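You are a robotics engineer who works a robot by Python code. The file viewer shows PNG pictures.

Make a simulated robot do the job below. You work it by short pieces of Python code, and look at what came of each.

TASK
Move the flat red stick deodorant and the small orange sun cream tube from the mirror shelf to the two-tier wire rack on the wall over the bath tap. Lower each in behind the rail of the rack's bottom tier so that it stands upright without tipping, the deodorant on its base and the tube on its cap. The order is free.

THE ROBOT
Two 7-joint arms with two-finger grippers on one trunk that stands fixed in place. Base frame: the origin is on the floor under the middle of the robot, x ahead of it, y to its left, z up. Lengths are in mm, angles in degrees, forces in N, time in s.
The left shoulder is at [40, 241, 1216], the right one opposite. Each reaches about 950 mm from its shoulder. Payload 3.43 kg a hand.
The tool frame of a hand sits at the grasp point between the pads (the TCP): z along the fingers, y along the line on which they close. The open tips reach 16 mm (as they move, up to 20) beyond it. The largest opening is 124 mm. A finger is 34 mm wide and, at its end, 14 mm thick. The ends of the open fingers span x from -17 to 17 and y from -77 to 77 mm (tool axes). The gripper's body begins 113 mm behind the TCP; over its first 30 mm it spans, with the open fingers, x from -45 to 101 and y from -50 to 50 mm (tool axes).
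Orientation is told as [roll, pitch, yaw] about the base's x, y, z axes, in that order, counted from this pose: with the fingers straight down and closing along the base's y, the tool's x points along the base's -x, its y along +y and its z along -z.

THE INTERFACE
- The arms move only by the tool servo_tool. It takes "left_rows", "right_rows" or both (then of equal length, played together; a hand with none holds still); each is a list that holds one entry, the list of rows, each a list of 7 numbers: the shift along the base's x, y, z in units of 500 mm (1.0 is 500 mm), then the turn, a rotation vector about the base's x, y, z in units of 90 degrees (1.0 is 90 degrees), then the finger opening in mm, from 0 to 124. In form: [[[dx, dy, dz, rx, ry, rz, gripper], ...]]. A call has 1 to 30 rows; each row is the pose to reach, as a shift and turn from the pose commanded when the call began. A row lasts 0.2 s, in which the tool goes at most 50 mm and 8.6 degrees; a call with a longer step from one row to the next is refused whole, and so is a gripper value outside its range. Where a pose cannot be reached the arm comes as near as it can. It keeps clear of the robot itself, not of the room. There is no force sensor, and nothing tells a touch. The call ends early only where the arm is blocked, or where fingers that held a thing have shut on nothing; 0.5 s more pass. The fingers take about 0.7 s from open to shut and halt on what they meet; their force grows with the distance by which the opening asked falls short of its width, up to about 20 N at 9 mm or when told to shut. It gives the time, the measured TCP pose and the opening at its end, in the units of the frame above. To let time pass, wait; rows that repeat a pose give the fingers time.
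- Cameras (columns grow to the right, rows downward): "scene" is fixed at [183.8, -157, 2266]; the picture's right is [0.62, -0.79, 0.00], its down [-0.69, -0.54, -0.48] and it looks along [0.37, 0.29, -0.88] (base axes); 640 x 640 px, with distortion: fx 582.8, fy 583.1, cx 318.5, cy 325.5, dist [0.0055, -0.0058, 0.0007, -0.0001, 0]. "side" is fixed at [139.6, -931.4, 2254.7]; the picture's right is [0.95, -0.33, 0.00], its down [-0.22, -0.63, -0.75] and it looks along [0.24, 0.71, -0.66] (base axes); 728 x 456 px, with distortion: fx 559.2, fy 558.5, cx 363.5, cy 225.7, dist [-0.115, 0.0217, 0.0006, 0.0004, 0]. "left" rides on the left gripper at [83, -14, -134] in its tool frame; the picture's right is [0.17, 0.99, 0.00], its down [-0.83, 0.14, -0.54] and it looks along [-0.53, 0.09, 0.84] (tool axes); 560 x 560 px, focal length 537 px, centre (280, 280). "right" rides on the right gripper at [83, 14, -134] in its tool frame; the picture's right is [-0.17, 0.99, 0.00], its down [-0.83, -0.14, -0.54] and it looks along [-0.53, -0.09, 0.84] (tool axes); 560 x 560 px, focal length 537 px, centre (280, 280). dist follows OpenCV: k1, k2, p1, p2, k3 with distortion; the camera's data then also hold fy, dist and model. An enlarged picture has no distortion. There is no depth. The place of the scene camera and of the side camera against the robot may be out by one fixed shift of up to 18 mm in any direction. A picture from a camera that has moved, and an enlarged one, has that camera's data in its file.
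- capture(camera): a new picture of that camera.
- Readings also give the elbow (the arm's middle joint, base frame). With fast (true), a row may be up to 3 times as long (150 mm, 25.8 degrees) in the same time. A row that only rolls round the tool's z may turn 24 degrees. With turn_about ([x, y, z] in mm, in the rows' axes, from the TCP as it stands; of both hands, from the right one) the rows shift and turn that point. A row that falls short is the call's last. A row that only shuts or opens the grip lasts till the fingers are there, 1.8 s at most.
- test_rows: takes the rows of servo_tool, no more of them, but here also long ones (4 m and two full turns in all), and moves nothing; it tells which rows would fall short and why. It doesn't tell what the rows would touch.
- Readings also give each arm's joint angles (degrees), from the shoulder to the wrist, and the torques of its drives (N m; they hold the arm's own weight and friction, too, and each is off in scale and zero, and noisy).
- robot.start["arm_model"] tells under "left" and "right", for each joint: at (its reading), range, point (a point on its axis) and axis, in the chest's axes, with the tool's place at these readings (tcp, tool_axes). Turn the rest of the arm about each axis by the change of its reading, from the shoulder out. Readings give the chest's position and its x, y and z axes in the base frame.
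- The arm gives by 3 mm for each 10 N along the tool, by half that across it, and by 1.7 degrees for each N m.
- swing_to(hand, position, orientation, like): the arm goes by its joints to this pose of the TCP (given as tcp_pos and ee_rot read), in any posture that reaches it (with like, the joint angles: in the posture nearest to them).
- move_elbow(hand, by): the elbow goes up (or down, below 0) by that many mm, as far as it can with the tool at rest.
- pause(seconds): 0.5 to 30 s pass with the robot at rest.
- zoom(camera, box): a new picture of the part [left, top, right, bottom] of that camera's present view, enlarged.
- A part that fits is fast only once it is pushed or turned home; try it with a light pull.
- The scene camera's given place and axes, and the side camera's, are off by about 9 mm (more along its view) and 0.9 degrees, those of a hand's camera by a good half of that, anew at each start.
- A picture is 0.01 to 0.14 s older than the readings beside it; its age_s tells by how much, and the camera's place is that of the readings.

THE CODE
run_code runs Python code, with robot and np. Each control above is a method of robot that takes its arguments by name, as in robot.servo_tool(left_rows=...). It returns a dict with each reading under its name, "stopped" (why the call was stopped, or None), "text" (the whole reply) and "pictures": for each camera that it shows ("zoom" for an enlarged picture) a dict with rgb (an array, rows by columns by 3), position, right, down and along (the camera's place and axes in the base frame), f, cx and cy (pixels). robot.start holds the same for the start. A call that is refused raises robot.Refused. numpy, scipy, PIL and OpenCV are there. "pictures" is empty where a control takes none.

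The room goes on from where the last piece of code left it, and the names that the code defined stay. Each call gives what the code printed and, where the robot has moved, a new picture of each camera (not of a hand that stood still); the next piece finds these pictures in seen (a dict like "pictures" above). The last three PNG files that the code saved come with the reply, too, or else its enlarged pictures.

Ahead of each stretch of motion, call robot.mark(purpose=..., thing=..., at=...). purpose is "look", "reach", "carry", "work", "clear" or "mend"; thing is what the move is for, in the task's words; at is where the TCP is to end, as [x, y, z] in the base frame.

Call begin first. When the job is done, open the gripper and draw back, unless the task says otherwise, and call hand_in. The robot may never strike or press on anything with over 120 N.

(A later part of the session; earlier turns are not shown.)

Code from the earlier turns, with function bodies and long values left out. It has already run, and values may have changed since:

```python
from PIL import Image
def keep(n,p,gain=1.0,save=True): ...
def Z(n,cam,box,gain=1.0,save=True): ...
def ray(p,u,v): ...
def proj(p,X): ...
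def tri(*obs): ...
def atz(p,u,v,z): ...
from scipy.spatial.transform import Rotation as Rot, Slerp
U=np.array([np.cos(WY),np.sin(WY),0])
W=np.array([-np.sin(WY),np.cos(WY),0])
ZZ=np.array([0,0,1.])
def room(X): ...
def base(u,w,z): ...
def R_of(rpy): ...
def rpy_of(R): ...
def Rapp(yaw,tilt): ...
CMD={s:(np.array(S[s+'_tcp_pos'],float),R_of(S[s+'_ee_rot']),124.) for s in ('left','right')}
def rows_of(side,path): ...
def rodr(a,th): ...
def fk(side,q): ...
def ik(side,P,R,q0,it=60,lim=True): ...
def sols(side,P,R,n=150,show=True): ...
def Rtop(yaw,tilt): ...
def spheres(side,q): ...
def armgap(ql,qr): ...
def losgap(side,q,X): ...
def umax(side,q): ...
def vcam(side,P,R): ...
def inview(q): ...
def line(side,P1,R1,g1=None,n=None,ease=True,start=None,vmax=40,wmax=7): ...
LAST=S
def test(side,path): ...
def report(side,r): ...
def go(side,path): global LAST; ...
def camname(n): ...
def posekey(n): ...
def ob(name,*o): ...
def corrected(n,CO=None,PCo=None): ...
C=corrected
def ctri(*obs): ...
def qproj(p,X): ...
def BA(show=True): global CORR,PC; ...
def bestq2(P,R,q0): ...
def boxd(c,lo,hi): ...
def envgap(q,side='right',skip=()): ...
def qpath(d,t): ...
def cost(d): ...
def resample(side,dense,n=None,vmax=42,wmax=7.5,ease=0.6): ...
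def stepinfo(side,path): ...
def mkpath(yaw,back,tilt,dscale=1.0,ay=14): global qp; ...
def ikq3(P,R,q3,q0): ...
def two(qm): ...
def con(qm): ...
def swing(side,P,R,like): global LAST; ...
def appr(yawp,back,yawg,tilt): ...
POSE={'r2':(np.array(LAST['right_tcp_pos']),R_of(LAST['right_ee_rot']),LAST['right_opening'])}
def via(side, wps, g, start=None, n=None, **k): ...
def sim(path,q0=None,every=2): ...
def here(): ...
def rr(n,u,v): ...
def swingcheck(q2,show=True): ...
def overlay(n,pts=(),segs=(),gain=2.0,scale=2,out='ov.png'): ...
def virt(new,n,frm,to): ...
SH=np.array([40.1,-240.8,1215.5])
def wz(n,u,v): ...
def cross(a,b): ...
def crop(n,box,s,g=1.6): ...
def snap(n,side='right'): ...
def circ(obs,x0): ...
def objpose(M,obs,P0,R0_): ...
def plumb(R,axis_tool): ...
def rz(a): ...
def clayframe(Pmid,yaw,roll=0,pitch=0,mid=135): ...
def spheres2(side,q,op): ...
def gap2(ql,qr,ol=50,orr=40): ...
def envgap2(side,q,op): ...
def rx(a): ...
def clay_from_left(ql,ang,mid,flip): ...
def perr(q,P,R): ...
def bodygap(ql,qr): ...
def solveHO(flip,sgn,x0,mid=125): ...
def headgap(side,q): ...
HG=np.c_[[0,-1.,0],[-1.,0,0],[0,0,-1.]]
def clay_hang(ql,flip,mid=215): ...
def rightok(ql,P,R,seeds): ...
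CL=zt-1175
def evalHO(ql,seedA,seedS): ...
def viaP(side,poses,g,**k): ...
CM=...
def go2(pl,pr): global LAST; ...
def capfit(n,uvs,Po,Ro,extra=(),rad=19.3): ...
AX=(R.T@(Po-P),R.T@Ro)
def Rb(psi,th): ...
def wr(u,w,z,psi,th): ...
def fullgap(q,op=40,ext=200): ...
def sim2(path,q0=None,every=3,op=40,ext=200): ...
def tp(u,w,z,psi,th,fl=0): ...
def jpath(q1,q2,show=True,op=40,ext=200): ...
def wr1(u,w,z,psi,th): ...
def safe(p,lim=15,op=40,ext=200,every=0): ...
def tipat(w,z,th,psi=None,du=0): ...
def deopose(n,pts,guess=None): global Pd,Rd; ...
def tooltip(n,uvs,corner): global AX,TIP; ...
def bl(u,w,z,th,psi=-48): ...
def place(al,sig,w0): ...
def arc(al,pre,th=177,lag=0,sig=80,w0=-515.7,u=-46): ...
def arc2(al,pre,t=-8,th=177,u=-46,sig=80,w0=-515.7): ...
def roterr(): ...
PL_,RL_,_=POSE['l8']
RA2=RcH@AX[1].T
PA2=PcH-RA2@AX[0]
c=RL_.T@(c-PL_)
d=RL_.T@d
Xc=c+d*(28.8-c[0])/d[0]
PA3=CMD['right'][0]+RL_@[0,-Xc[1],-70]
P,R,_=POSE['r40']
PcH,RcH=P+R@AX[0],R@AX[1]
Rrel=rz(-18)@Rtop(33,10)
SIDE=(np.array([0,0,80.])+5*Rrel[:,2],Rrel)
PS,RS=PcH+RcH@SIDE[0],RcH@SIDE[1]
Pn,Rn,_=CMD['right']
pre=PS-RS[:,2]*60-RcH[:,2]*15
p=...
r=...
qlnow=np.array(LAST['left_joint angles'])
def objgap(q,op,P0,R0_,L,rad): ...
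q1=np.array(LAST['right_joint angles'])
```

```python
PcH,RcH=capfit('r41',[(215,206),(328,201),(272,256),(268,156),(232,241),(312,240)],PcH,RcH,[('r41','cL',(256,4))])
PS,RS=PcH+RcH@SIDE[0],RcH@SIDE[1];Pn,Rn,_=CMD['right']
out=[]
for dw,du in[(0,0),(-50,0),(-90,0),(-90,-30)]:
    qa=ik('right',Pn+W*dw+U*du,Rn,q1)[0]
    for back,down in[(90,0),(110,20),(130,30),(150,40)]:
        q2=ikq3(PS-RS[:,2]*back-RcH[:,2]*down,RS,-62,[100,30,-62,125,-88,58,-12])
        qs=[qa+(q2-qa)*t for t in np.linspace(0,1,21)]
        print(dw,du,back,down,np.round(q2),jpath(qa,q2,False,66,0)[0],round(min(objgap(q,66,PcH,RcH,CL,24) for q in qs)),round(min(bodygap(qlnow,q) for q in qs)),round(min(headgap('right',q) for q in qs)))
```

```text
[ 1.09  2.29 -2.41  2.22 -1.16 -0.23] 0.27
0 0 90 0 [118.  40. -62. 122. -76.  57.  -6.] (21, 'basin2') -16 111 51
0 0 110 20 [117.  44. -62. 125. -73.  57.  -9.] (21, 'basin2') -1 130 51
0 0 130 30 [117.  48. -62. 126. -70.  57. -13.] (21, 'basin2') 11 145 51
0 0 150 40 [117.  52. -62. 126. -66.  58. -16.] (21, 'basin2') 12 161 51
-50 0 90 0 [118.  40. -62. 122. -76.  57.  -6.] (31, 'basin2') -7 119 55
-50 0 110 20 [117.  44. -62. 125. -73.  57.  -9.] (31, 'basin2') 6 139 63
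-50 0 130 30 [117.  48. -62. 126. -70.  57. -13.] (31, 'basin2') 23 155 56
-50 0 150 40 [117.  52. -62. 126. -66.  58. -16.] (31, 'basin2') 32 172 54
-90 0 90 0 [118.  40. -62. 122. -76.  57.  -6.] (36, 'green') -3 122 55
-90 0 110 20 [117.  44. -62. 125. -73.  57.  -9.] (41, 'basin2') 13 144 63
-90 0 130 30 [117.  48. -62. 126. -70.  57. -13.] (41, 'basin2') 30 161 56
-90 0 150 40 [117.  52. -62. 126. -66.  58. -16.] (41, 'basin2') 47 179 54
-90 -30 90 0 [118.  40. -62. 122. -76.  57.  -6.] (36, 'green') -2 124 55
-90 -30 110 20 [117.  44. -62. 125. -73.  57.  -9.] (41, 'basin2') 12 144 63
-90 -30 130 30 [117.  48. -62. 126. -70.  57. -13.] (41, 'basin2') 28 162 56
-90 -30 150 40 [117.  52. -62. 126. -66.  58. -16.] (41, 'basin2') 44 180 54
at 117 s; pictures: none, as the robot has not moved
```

```python
r=safe(line('right',Pn-90*W,Rn),op=66,ext=0)
if r:
    P2=PS-RS[:,2]*135-RcH[:,2]*30;q2=ikq3(P2,RS,-62,[100,30,-62,125,-88,58,-12])
    r=swing('right',P2,RS,q2)
    r=safe(line('right',PS-RS[:,2]*62,RS),op=66,ext=0);snap('r42');snap('l12','left')
    overlay('r42',[PcH+RcH@CM[k] for k in('leaf','75')]+[PcH+RcH@[19.3*np.cos(a_),19.3*np.sin(a_),0] for a_ in np.linspace(1.6,4.7,7)],gain=1.2,scale=1)
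```

```text
rows 4 max step 28.8 0.0
gap (24, 'basin2') [  41.   17.  -66.  107. -122.  -74.  -67.]
TEST: every row is in reach
t 118.2 stopped None | tcp [381.1, 40.3, 1268.1] room [ 314.1 -219.6 1268.1] rot [169.4, -8.3, -17.4] open 66.4 
 q [41.2, 16.3, -65.4, 107.1, -122.6, -73.8, -67.5] elbow [285.6, -318.0, 952.3] 
 tq [16.28, -3.28, 6.91, 3.93, 0.15, -0.35, -0.12]
 err [-2.4 -0.1  1.8] [0.04 0.13 0.06]
t 121.9 stopped None | tcp [298.9, 19.6, 1407.7] room [ 238.4 -181.3 1407.7] rot [18.8, 64.1, -75.9] open 66.4 
 q [117.4, 48.2, -61.4, 125.4, -69.9, 58.3, -12.8] elbow [267.5, -496.7, 1350.6] 
 tq [13.46, -4.34, 5.73, -5.56, -0.34, -0.92, -0.19]
 err [-0.6  0.3  0. ] [ 0.01  0.07 -0.17]
rows 3 max step 32.9 0.0
gap (34, 'green') [121.  37. -67. 122. -77.  52.  -3.]
TEST: every row is in reach
t 123.2 stopped None | tcp [304.0, 93.4, 1406.0] room [ 290.7 -129.  1406. ] rot [19.0, 63.9, -75.8] open 66.4 
 q [120.6, 36.8, -66.6, 122.3, -78.1, 52.5, -2.4] elbow [300.0, -438.0, 1383.4] 
 tq [13.85, -2.51, 6.55, -5.51, -0.61, -1.07, -0.14]
 err [ 0.7  0.2 -0.2] [-0.16 -0.06 -0.25]
at 123 s; pictures: scene, right, side, ov.png
```

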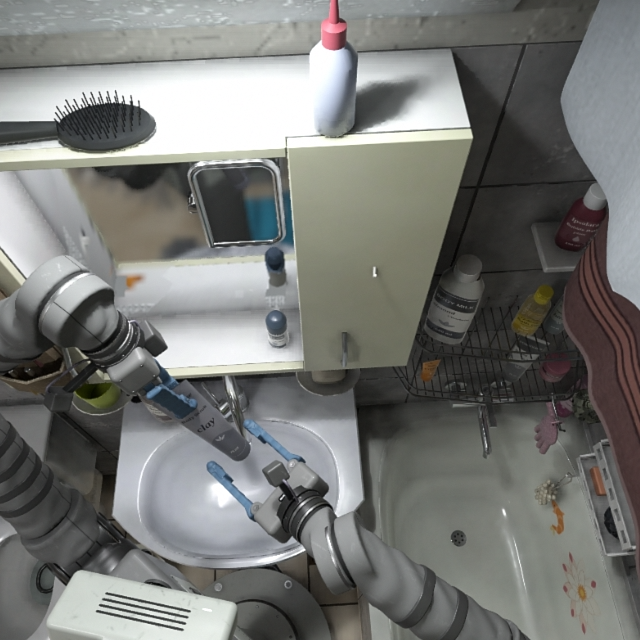

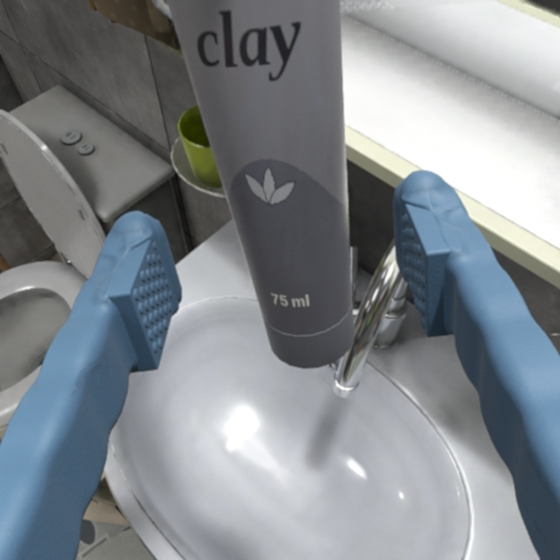

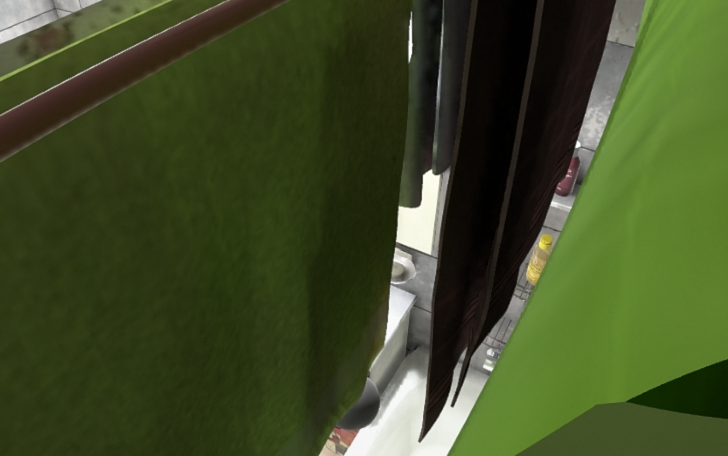

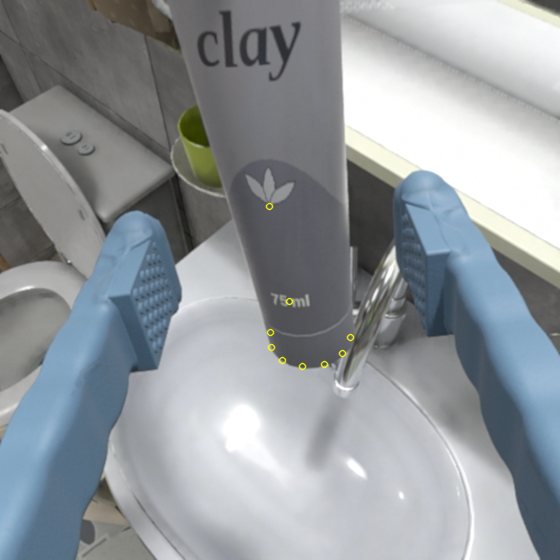

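```python
r=safe(line('right',PS,RS,n=4),op=66,ext=0)
if r and not r['stopped']:
    r=go('right',[(PS,RS,0.)]);snap('r43')
    if 30<r['right_opening']<48:
        r=go('left',[(CMD['left'][0],CMD['left'][1],50.)]);snap('r44')
        r=safe(viaP('right',[(PS-RcH[:,2]*65,RS),(base(345,-175,1300),Rtop(58,10))],0.,vmax=26,wmax=5),ext=0);snap('r45');snap('l13','left')
        Image.fromarray(np.hstack([crop(n,(100,0,480,560),1,1.3) for n in('r43','r44','r45')])).save('two.png')
```

```text
rows 4 max step 19.9 0.0
gap (28, 'green') [121.  29. -72. 121. -86.  46.   6.]
TEST: every row is in reach
t 124.4 stopped None | tcp [308.9, 149.4, 1379.3] room [ 331.1  -89.9 1379.3] rot [18.9, 63.9, -75.9] open 66.4 
 q [121.6, 29.2, -72.6, 121.3, -85.7, 45.7, 6.6] elbow [318.3, -391.9, 1398.1] 
 tq [15.61, -0.99, 7.18, -5.05, -0.64, -1.02, -0.14]
 err [-0.8  0.1 -1.2] [-0.17 -0.02 -0.26]
t 125.6 stopped None | tcp [309.2, 149.7, 1379.0] room [ 331.6  -89.9 1379. ] rot [18.8, 63.9, -75.6] open 36.8 
 q [121.4, 29.2, -72.5, 121.1, -85.4, 45.7, 6.0] elbow [318.0, -396.0, 1400.5] 
 tq [15.06, -0.54, 7.43, -5.02, -0.53, -1.13, -0.23]
 err [-0.5  0.4 -1.5] [-0.18  0.02  0.13]
t 126.4 stopped None | tcp [294.2, 177.6, 1508.3] room [ 338.6  -59.  1508.3] rot [-15.1, -11.1, -16.6] open 50.2 
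 q [-6.0, 144.4, 61.0, 80.9, -72.3, 137.9, 161.2] elbow [87.6, 432.8, 1524.4] 
 tq [8.6, 6.66, 4.78, -5.74, 0.04, 0.01, -0.01]
 err [-0.1  0.4 -0.5] [0.13 0.28 0.09]
rows 12 max step 24.1 4.6
gap (28, 'green') [ 108.   36.  -77.  144. -155.   62.   63.]
TEST: every row is in reach
t 129.4 stopped None | tcp [376.5, 95.0, 1299.4] room [ 346.5 -175.3 1299.4] rot [-0.7, 79.7, -122.5] open 36.8 
 q [109.3, 36.2, -78.3, 143.7, -155.0, 61.0, 64.7] elbow [334.1, -431.9, 1325.3] 
 tq [15.68, -2.12, 7.18, -4.05, -1.51, -0.53, -0.13]
 err [ 1.3  0.7 -0.6] [-0.19  0.26  0.19]
at 129 s; pictures: scene, right, left, side, two.png
```

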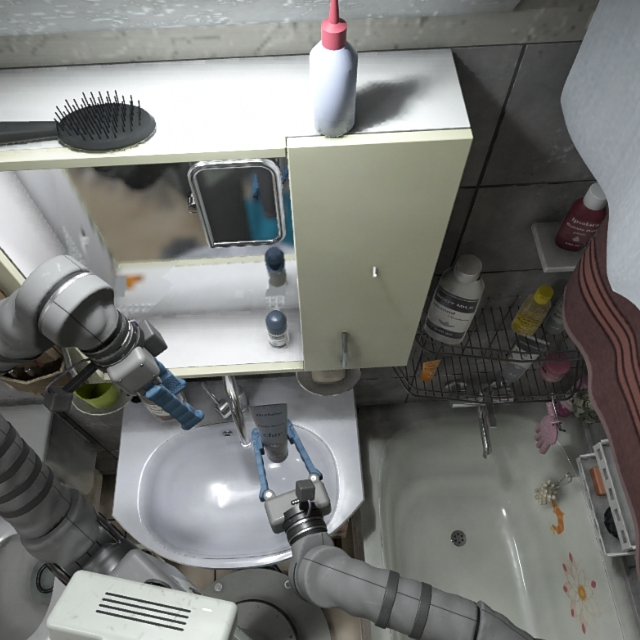

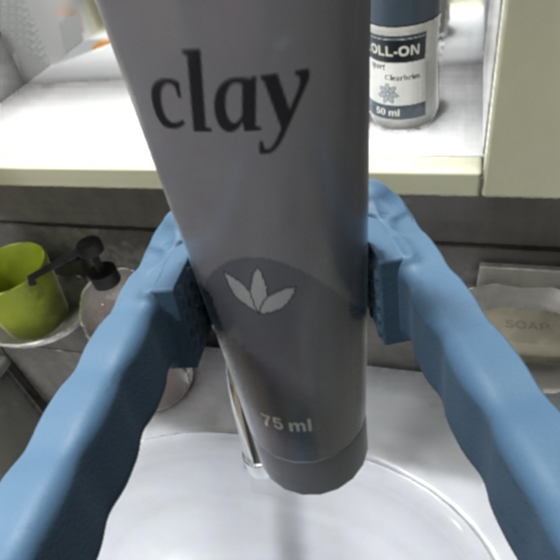

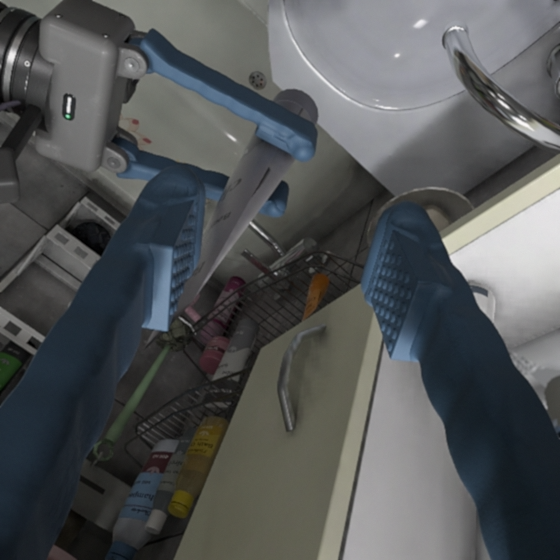

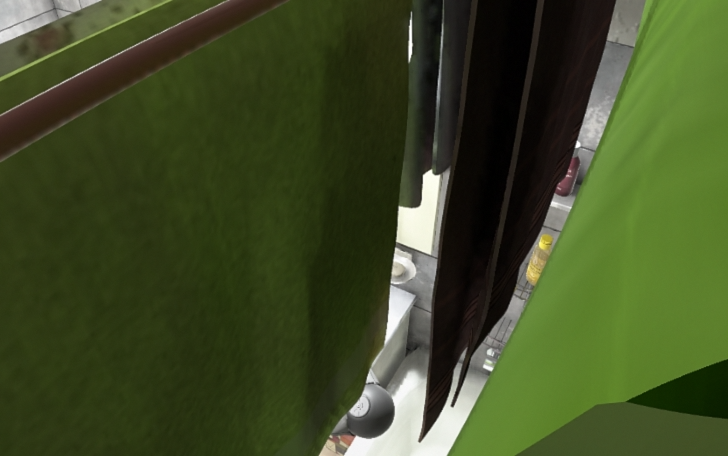

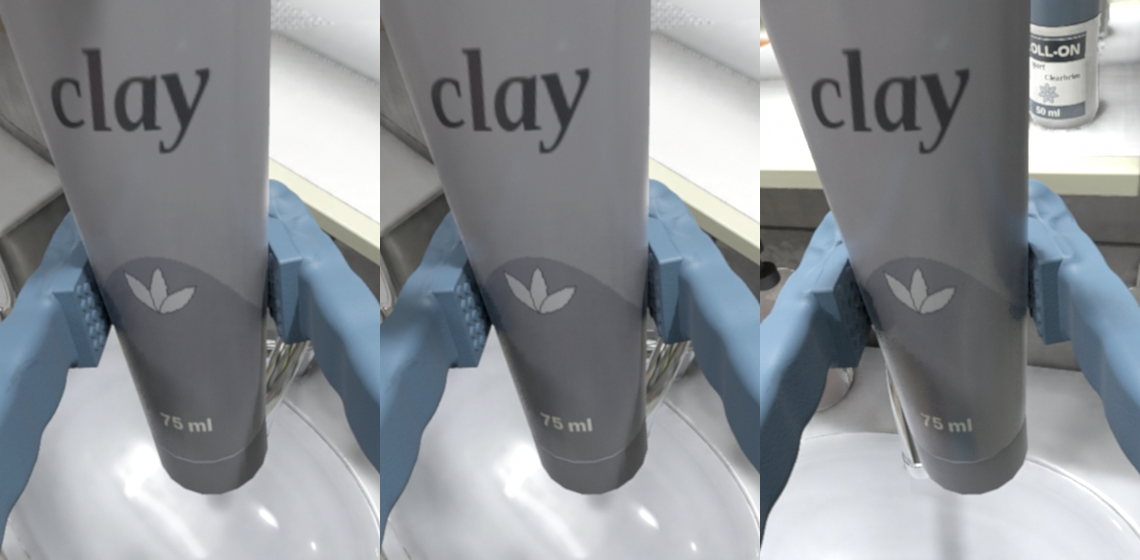

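```python
Z('z21','scene',[235,395,305,465],1.4)
P,R,_=POSE['r45'];Ro=R@SIDE[1].T;Po=P-Ro@SIDE[0]
for k in CM:print(k,np.round(proj(C('z21'),Po+Ro@CM[k])),np.round(proj(C('r45'),Po+Ro@CM[k])),np.round(proj(C('l13'),Po+Ro@CM[k])))
```

```text
cL [100. 100.] [ -315. -1070.] [206. 295.]
cR [453.  69.] [  350. -1702.] [153. 346.]
leaf [354. 471.] [260. 316.] [249. 149.]
75 [376. 547.] [288. 423.] [266. 120.]
at 129 s; pictures: z21.png
```

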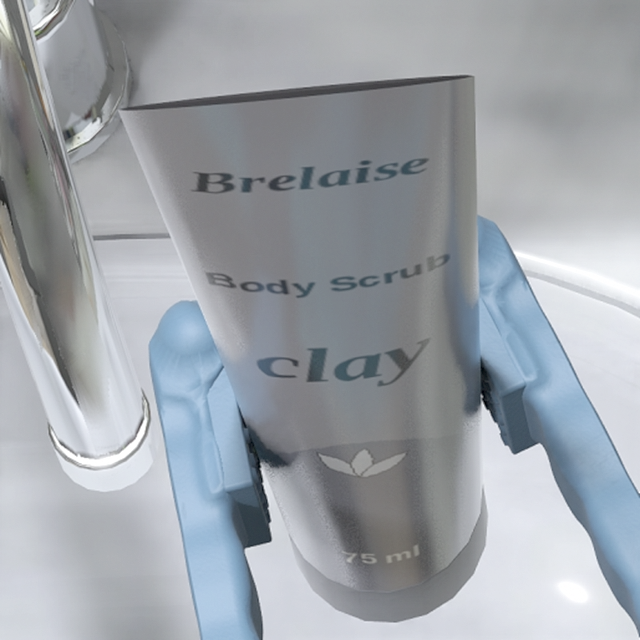

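```python
Po,Ro=objpose(CM,[('z21','cL',(120-6,110-6)),('z21','cR',(474-6,76-6)),('r45','leaf',(259,314)),('r45','75',(287,423)),('l13','cR',(146,347))],Po,Ro)
INH=(R.T@(Po-P),R.T@Ro);print(np.round(INH[0],1),np.round(INH[1][:,2],3))
Rpl=plumb(Rtop(34,10),INH[1][:,2]);Ppl=base(594,-617.5,1175)-Rpl@INH[0];e=room(Ppl);print(e,np.degrees(np.arctan2(*(Rpl@INH[1])[1::-1,0])))
robot.mark(purpose='mend',thing='borrowed grey tube (put it back on the top tier)',at=Ppl.tolist())
zc=e[2]+54
r=safe(viaP('right',[(base(392,-260,1295),Rtop(56,10)),(base(410,-430,1298),Rtop(48,10)),(base(480,-570,zc),Rtop(38,10)),(base(505,-588,zc),Rpl)],0.,vmax=32),ext=0,lim=10,every=4)
snap('r46');Z('z22','scene',[440,240,580,380],1.7)
```

```text
pose delta [-1.29 -0.53  2.2   0.56  0.47  0.65] rms 0.67
[-76.8  -0.8   7.4] [ 0.984  0.012 -0.178]
[ 600.3 -618.2 1251.9] 19.653688102706045
rows 17 max step 30.8 2.7
0 tip [ 351. -182. 1299.] [ 109.   37.  -79.  143. -155.   60.   64.] 0.0 (97, 'green') elb [ -35. -548. 1321.]
4 tip [ 396. -283. 1295.] [ 105.   46.  -82.  132. -145.   43.   54.] 0.0 (50, 'handle') elb [ -83. -565. 1291.]
8 tip [ 406. -406. 1297.] [ 107.   54.  -89.  122. -129.   30.   41.] 0.0 (72, 'cab') elb [-137. -568. 1287.]
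12 tip [ 445. -521. 1303.] [ 109.   52.  -95.  104. -113.   23.   26.] 0.0 (62, 'cab') elb [-124. -566. 1297.]
16 tip [ 505. -588. 1306.] [ 108.   42.  -95.   89. -120.   25.   30.] 0.0 (46, 'towel') elb [ -65. -560. 1302.]
gap (46, 'towel') [ 108.   42.  -95.   89. -120.   25.   30.]
TEST: every row is in reach
t 133.4 stopped None | tcp [766.5, -111.4, 1306.3] room [ 505.4 -586.9 1306.3] rot [3.4, 79.8, -142.8] open 36.8 
 q [107.4, 42.5, -94.7, 89.2, -120.9, 25.2, 30.6] elbow [317.1, -463.5, 1300.7] 
 tq [23.1, -3.48, 11.13, -2.62, -0.6, -0.98, -0.14]
 err [-0.4  1.1  0.4] [ 0.1   0.01 -0.15]
at 133 s; pictures: scene, right, side, z22.png
```

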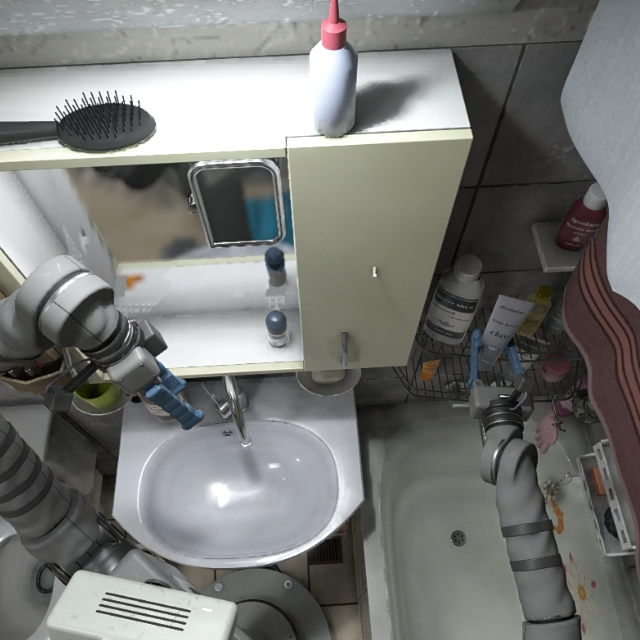

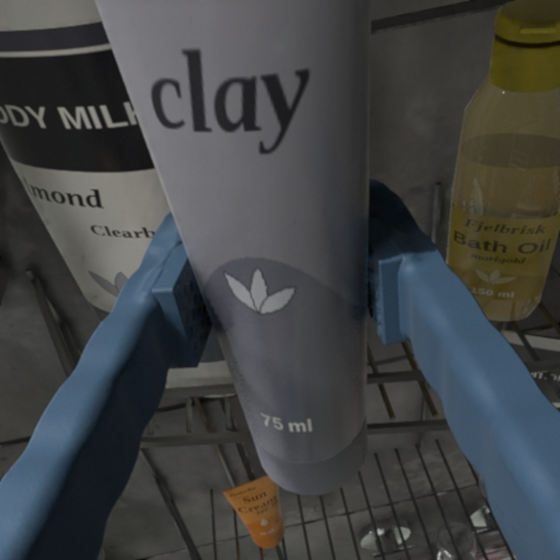

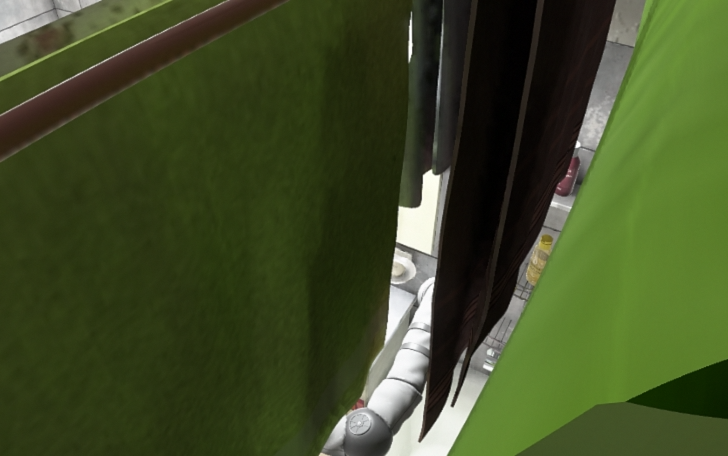

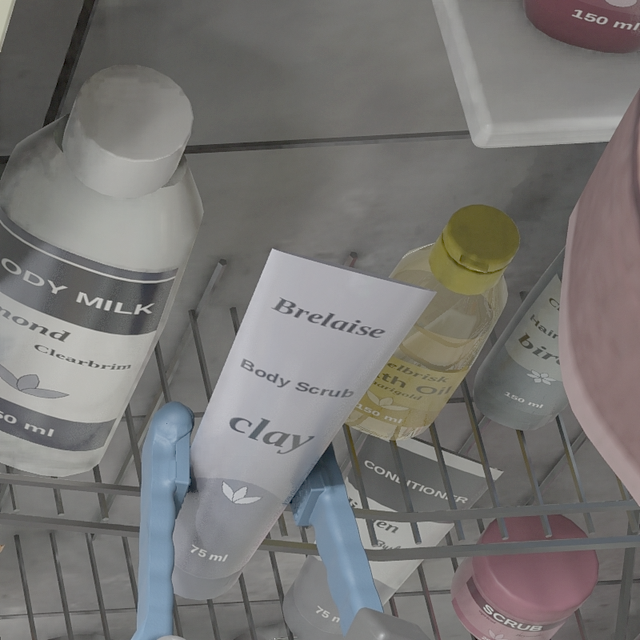

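```python
r=safe(viaP('right',[(base(545,-612,zc),Rpl),(base(588,-618,zc-2),Rpl),(base(e[0],e[1],zc-22),Rpl),(Ppl+5*ZZ,Rpl)],0.,vmax=18),ext=0,lim=5)
snap('r47');Z('z23','scene',[465,250,555,340],1.8);Z('r47a','right',[220,380,400,560],2.2)
P,R,_=POSE['r47'];Po,Ro=P+R@INH[0],R@INH[1];print(room(Po),Ro[:,2],[np.round(proj(C('z23'),Po+Ro@CM[k])) for k in('cL','cR')])
```

```text
rows 11 max step 16.0 0.0
gap (18, 'towel') [101.  27. -96.  64. -97.  16.   8.]
TEST: every row is in reach
t 136.0 stopped None | tcp [858.7, -72.4, 1257.2] room [ 600.6 -618.  1257.2] rot [3.5, 79.8, -142.6] open 36.8 
 q [100.7, 27.3, -95.6, 64.5, -98.4, 16.2, 8.7] elbow [377.7, -382.8, 1276.0] 
 tq [26.81, -0.83, 9.62, -1.81, -0.32, -1.25, -0.09]
 err [0.1 0.3 0.3] [ 0.09  0.   -0.05]
[ 595.1 -615.7 1180.2] [ 0.00011131 -0.00207817  0.99999783] [array([239.,  85.]), array([471., 145.])]
at 136 s; pictures: scene, right, side, z23.png, r47a.png
```

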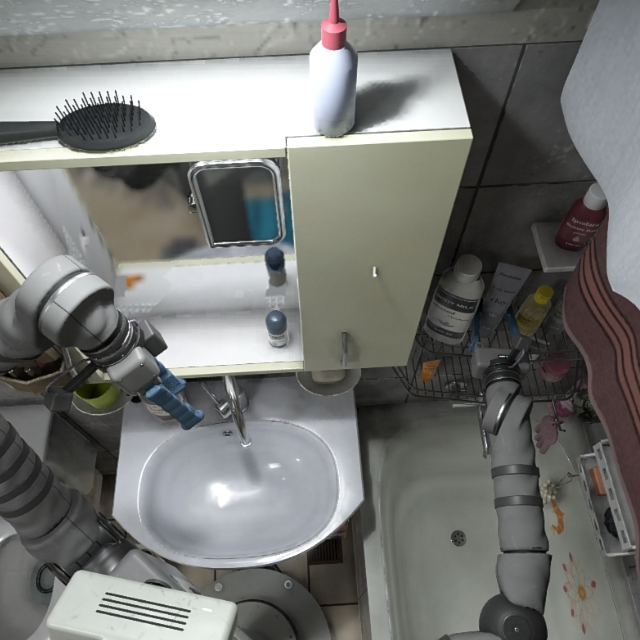

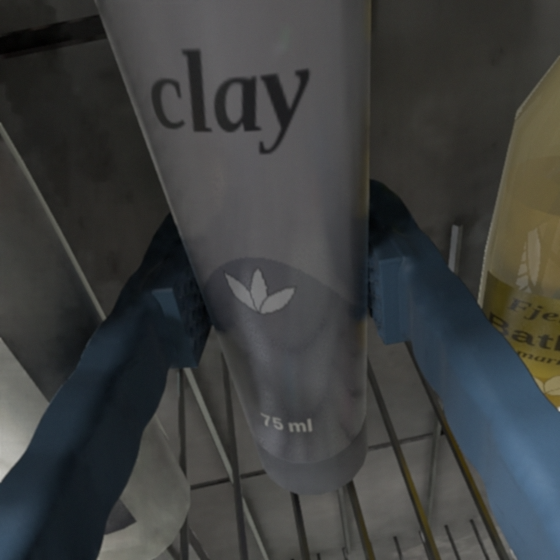

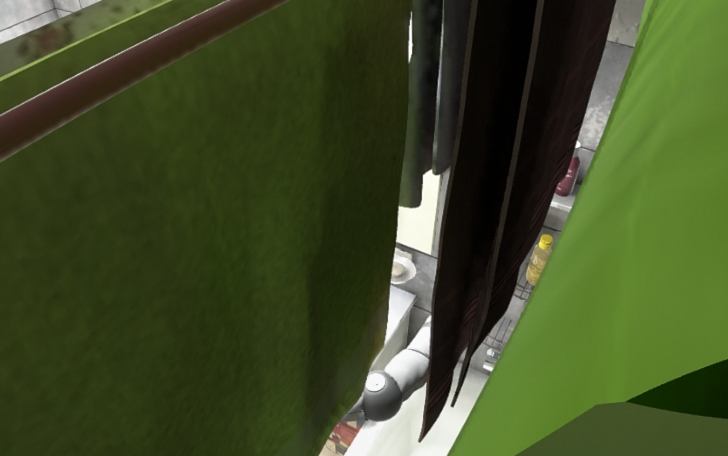

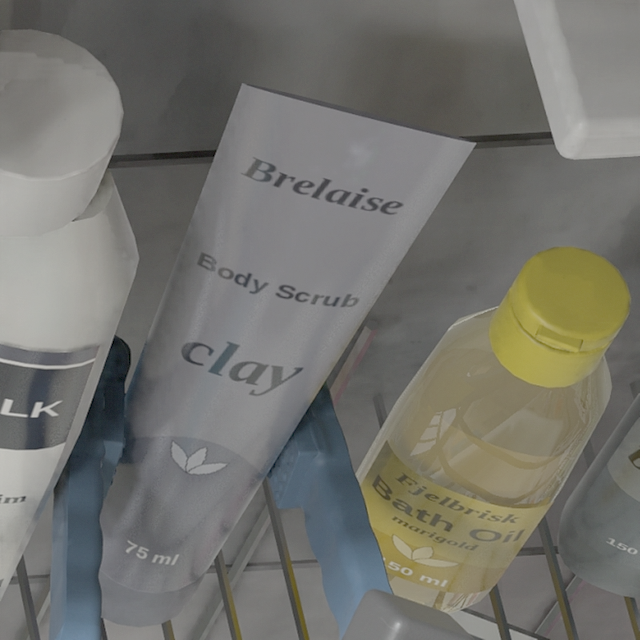

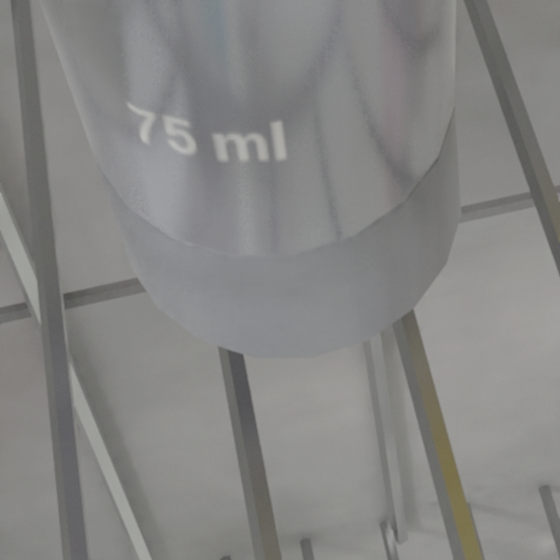

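```python
def setdown(dz,maxextra=3):
    t0=LAST['right_joint torques'][0]
    r=go('right',line('right',CMD['right'][0]-dz*ZZ,CMD['right'][1],n=3))
    for k in range(maxextra):
        if r['right_joint torques'][0]<t0-1.6: return True
        r=go('right',line('right',CMD['right'][0]-1.5*ZZ,CMD['right'][1],n=1))
    return r['right_joint torques'][0]<t0-1.6
ok=setdown(6.0,2);print(ok)
if ok:
    Pm_=(np.array(LAST['right_tcp_pos'])+CMD['right'][0])/2;Rc=CMD['right'][1]
    r=go('right',[(Pm_,Rc,0.),(Pm_,Rc,41.),(Pm_,Rc,47.),(Pm_,Rc,55.)]);Z('z24','scene',[465,250,555,340],1.8)
```

```text
t 137.0 stopped None | tcp [858.2, -72.9, 1251.6] room [ 599.9 -618.  1251.6] rot [3.4, 79.8, -142.6] open 36.8 
 q [100.2, 27.4, -95.7, 64.7, -99.4, 15.7, 9.7] elbow [376.6, -381.9, 1273.3] 
 tq [27.08, -0.68, 9.43, -1.67, -0.36, -1.3, -0.13]
 err [-0.4 -0.2  0.7] [0.1  0.01 0.05]
t 137.2 stopped None | tcp [858.2, -72.9, 1251.3] room [ 599.9 -618.  1251.3] rot [3.4, 79.8, -142.6] open 36.8 
 q [100.2, 27.4, -95.7, 64.7, -99.4, 15.6, 9.7] elbow [373.2, -383.5, 1270.2] 
 tq [26.81, -0.79, 9.63, -1.77, -0.37, -1.31, -0.12]
 err [-0.4 -0.2  1.9] [0.1  0.01 0.05]
t 137.7 stopped None | tcp [858.0, -73.1, 1251.2] room [ 599.6 -618.1 1251.2] rot [3.5, 80.0, -142.6] open 36.8 
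 q [100.0, 27.5, -95.7, 64.8, -99.9, 15.3, 10.2] elbow [374.3, -380.4, 1273.3] 
 tq [23.09, -1.13, 7.17, -1.48, -0.31, -0.31, -0.16]
 err [-0.6 -0.4  3.3] [ 0.21 -0.16 -0.05]
True
t 139.2 stopped None | tcp [858.9, -73.3, 1249.3] room [ 600.1 -618.8 1249.3] rot [3.5, 79.5, -142.6] open 54.8 
 q [100.1, 27.5, -95.8, 64.9, -99.6, 15.7, 9.8] elbow [374.3, -380.4, 1273.3] 
 tq [27.32, -1.96, 9.67, -1.2, -0.07, -1.37, -0.17]
 err [ 0.6 -0.4 -0.3] [-0.1   0.24 -0.05]
at 139 s; pictures: scene, right, side, z24.png
```

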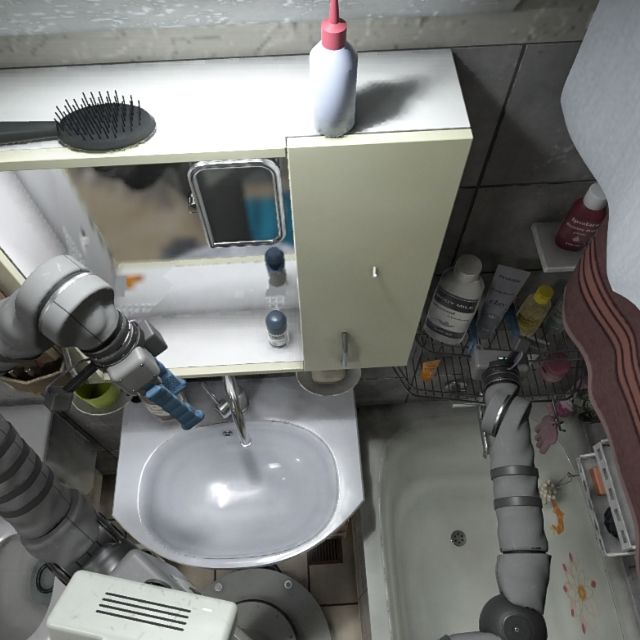

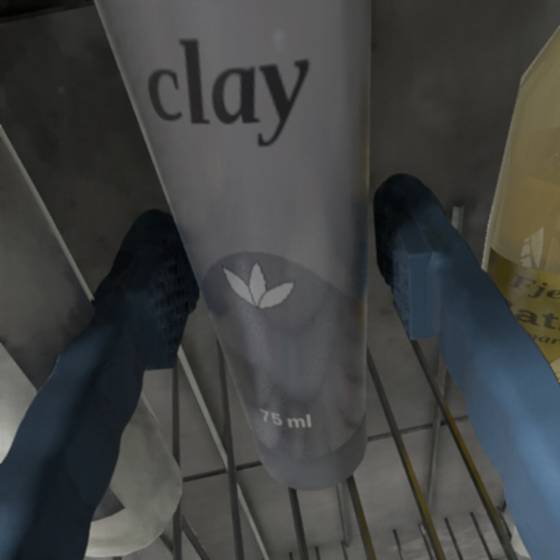

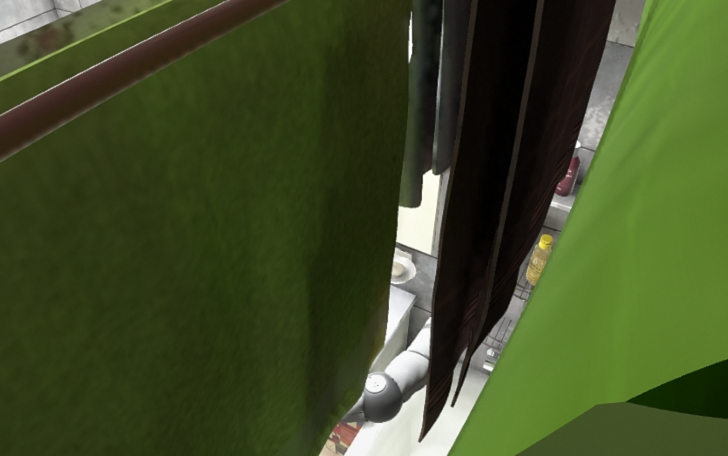

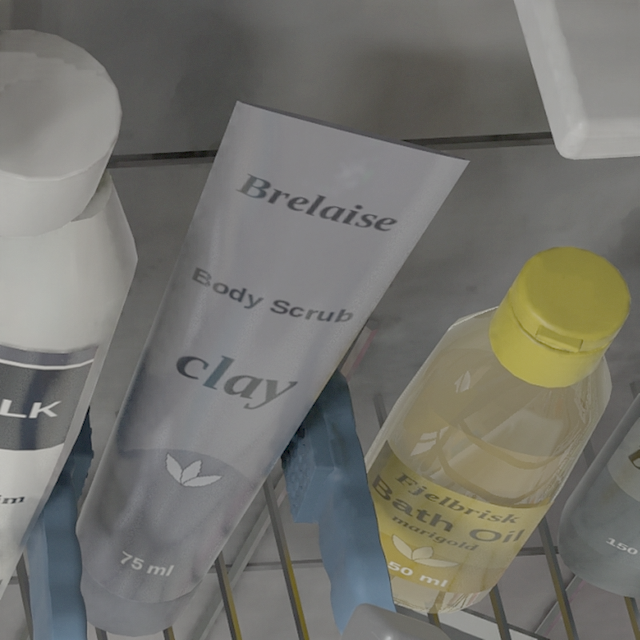

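```python
Pn,Rn,_=CMD['right']
robot.mark(purpose='clear',thing='borrowed grey tube',at=base(400,-590,1200).tolist())
r=safe(viaP('right',[(Pn-Rn[:,2]*45,Rn),(Pn-Rn[:,2]*100,Rn),(base(400,-590,1200),Rtop(30,25))],55.,vmax=34),ext=0,op=55,lim=5)
Dg=base(-57,-530.7,345)
def grasp_pose(lean,z=345,dw=-2):
    R=Rot.from_rotvec(W*np.radians(-3)).as_matrix()@Rb(-49,180-lean)@rz(180);return base(-57,-530.7+dw,z),R
Pg,Rg=grasp_pose(4);print(room(Rg[:,2]*100),room(Pg-245*Rg[:,2]),np.linalg.norm(Pg-245*Rg[:,2]-SH))
q1=np.array(LAST['right_joint angles'])
for P2 in(base(-20,-590,680),base(30,-620,760)):
    for q3 in(-40,0):
        q2=ikq3(P2,Rg,q3,[-5,19,10,82,40,-90,-40]);print(np.round(q2),jpath(q1,q2,False,55,0));print(sim2([(*x[:2],44.) for x in line('right',Pg,Rg,n=10,start=(P2,Rg,44.))],q2,0,44,0))
```

```text
rows 9 max step 32.9 4.9
gap (15, 'toptier') [ 109.   56. -101.  107. -122.   38.   28.]
TEST: every row is in reach
t 141.6 stopped None | tcp [687.6, -182.1, 1200.2] room [ 399.5 -588.5 1200.2] rot [-0.1, 65.1, -150.0] open 54.9 
 q [108.0, 56.3, -99.1, 107.0, -123.2, 39.3, 28.2] elbow [259.5, -528.9, 1281.5] 
 tq [19.56, -4.68, 9.86, -2.19, -0.51, -0.78, -0.25]
 err [-1.4  0.8  0.2] [ 0.09 -0.07  0.09]
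[  5.2  -7.  -99.6] [ -69.8 -515.6  589.1] 700.2640850228752
[  6.  70. -40. 105.  76. -73.  11.] ((90, 'towel'), np.float64(0.91))
(array([ 15.2018233 ,  22.33746392, -45.78557161,  17.96235601,  74.34878762, -27.96434771, -53.9052647 ]), (13, 'rim'))
[ -11.   43.    0.  105.   73. -103.    1.] ((49, 'cab'), np.float64(0.91))
(array([ 12.77680511,  18.36831933, -14.11130969,  17.94159083,  50.76199855, -32.75631495, -59.22475059]), (12, 'rim'))
[ 20.  69. -40. 106.  88. -89.  15.] ((89, 'cab'), np.float64(0.91))
(array([ 15.31117245,  22.35812157, -46.3817951 ,  17.84590386,  74.92213864, -27.84160239, -53.99309323]), (13, 'rim'))
[   2.   42.    0.  106.   85. -124.   13.] ((50, 'cab'), np.float64(0.92))
(array([ 12.63579015,  17.85315374, -10.53538468,  17.98589167,  48.14308213, -33.22298853, -59.98938644]), (12, 'rim'))
at 142 s; pictures: scene, right, side
```

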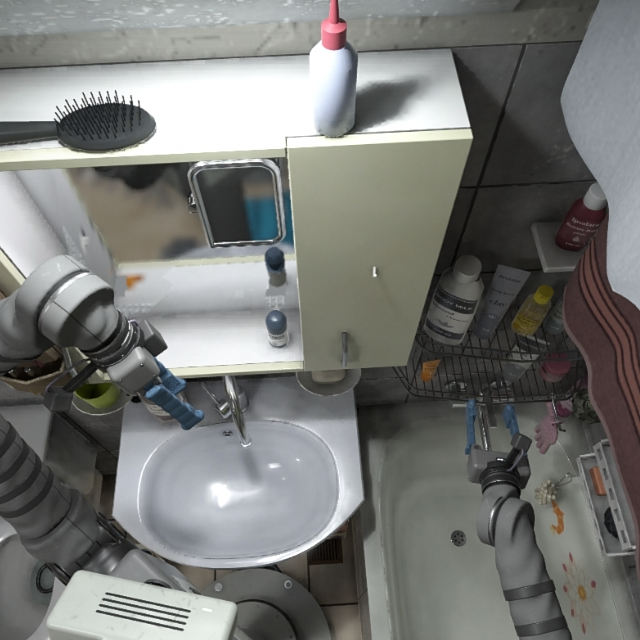

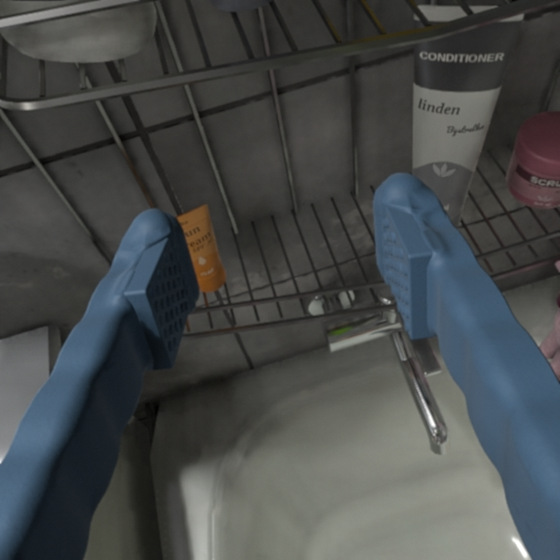

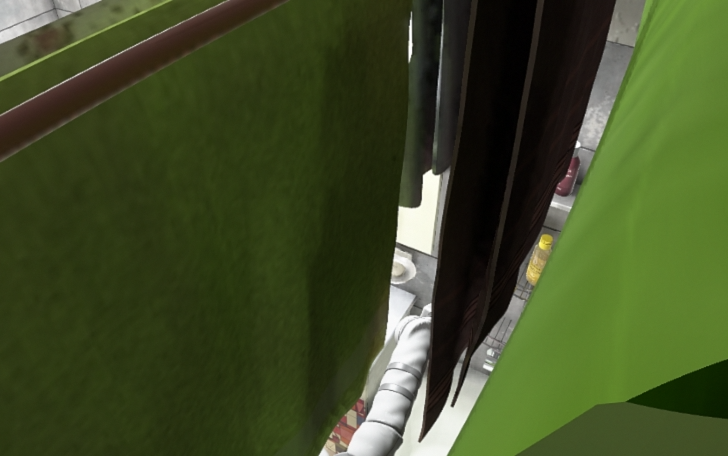

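```python
P2=base(-20,-590,680);q2=ikq3(P2,Rg,-40,[-5,19,10,82,40,-90,-40])
robot.mark(purpose='mend',thing='flat red stick deodorant (pick it out of the bath)',at=Pg.tolist())
r=swing('right',P2,Rg,q2)
p=viaP('right',[(base(-52,-548,500),Rg),(Pg+62*ZZ,Rg)],44.,vmax=36)
test('right',p+line('right',Pg,Rg,n=5,start=p[-1]))
r=safe(p,op=44,ext=0,lim=8);snap('r48');Z('r48a','right',[180,100,380,300],1.3)
```

```text
t 146.7 stopped None | tcp [371.8, -457.9, 680.9] room [ -19.8 -589.5  680.9] rot [-4.0, -2.9, 41.0] open 54.9 
 q [7.2, 70.1, -41.0, 104.8, 76.4, -73.1, 11.2] elbow [81.7, -578.4, 1075.6] 
 tq [9.11, 17.34, 7.58, 2.17, -0.38, -0.09, -0.15]
 err [-0.2  0.5  0.9] [-0.07  0.08 -0.  ]
TEST: every row is in reach
rows 11 max step 31.7 0.0
gap (21, 'rim') [  5.  39. -49.  57.  56. -41. -15.]
TEST: every row is in reach
t 149.6 stopped None | tcp [307.2, -438.1, 408.0] room [ -55.6 -532.2  408. ] rot [-4.0, -2.9, 41.0] open 44.2 
 q [5.6, 39.3, -49.3, 56.6, 56.4, -41.0, -14.6] elbow [89.8, -454.2, 919.6] 
 tq [8.9, 12.45, 3.85, 1.38, -0.25, 0.01, -0.2]
 err [0.7 1.3 1. ] [-0.07  0.08 -0.  ]
at 150 s; pictures: scene, right, side, r48a.png
```

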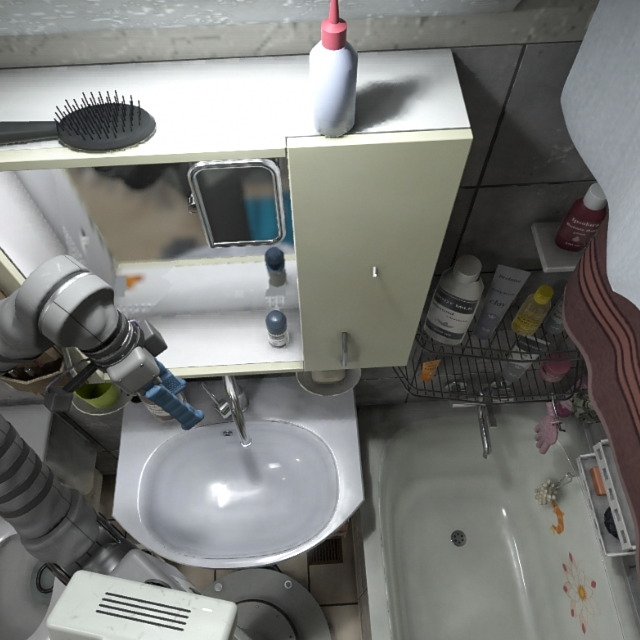

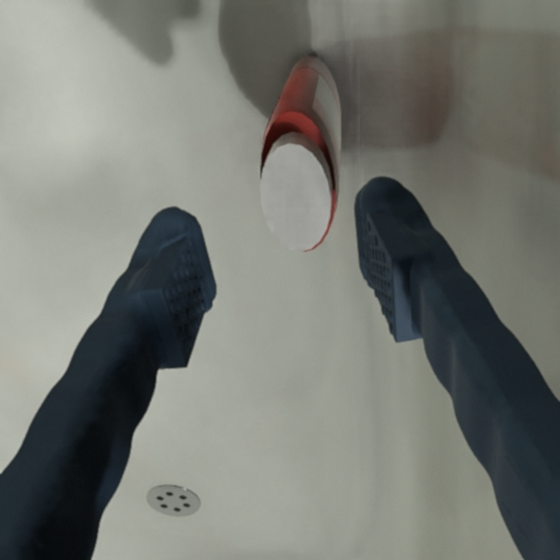

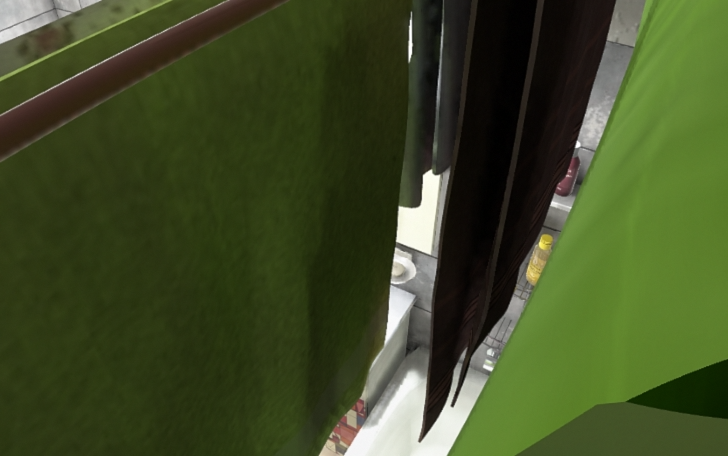

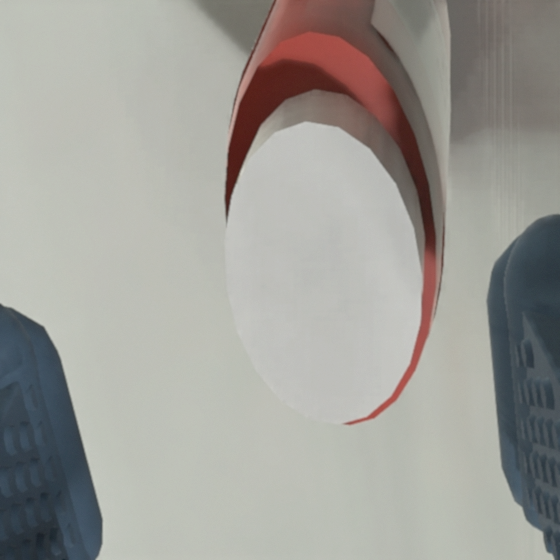

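```python
Xa,e1=ctri(('r48a',306,122),('r36a',280,126));Xb,e2=ctri(('r48a',341,423),('r36a',307,451));print(room(Xa),room(Xb),e1,e2,np.linalg.norm(Xa-Xb))
Xc=(Xa+Xb)/2;print([room(atz(C('r48a'),*uv,Xc[2])) for uv in[(225,265),(423,298)]])
yw=np.degrees(np.arctan2((Xb-Xa)@W,(Xb-Xa)@U));print(yw)
Rg2=rz(yw)@Rg;Pg=base(Xc@U-0.7,Xc@W+0.3,344)
if np.linalg.norm(room(Xc)-[-57,-531,366])<6:
    r=safe(line('right',Pg,Rg2,n=8),op=44,ext=0,lim=5);snap('r49')
    if r and not r['stopped'] and np.linalg.norm(np.array(r['right_tcp_pos'])-Pg)<4:
        r=go('right',[(Pg,Rg2,36.),(Pg,Rg2,0.)]);snap('r50')
```

```text
[ -77.9 -530.1  367.3] [ -37.5 -531.8  367.2] [0.1, 0.1] [0.0, 0.0] 40.41794156064854
[array([ -61.6, -542.6,  367.2]), array([ -54.1, -519.5,  367.2])]
-2.428747748829888
rows 8 max step 10.7 0.4
gap (10, 'rim') [ 15.  23. -47.  18.  74. -28. -50.]
TEST: every row is in reach
t 151.8 stopped None | tcp [305.3, -438.6, 343.6] room [ -57.3 -531.3  343.6] rot [-4.1, -3.2, 38.7] open 44.2 
 q [14.8, 22.7, -46.5, 18.9, 74.0, -27.9, -50.4] elbow [151.7, -363.5, 886.8] 
 tq [10.18, 8.55, 1.86, -0.06, -0.07, -0.01, -0.2]
 err [ 1.2  0.2 -0.4] [ 0.05 -0.22  0.12]
t 152.9 stopped None | tcp [305.2, -438.8, 343.5] room [ -57.5 -531.4  343.5] rot [-4.1, -3.2, 38.7] open 27.4 
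 q [14.9, 22.6, -46.5, 18.8, 74.0, -27.8, -50.5] elbow [147.9, -360.4, 884.4] 
 tq [10.3, 8.0, 1.46, -0.49, -0.23, -0.09, -0.12]
 err [ 1.1  0.  -0.5] [ 0.05 -0.22  0.12]
at 153 s; pictures: scene, right, side
```

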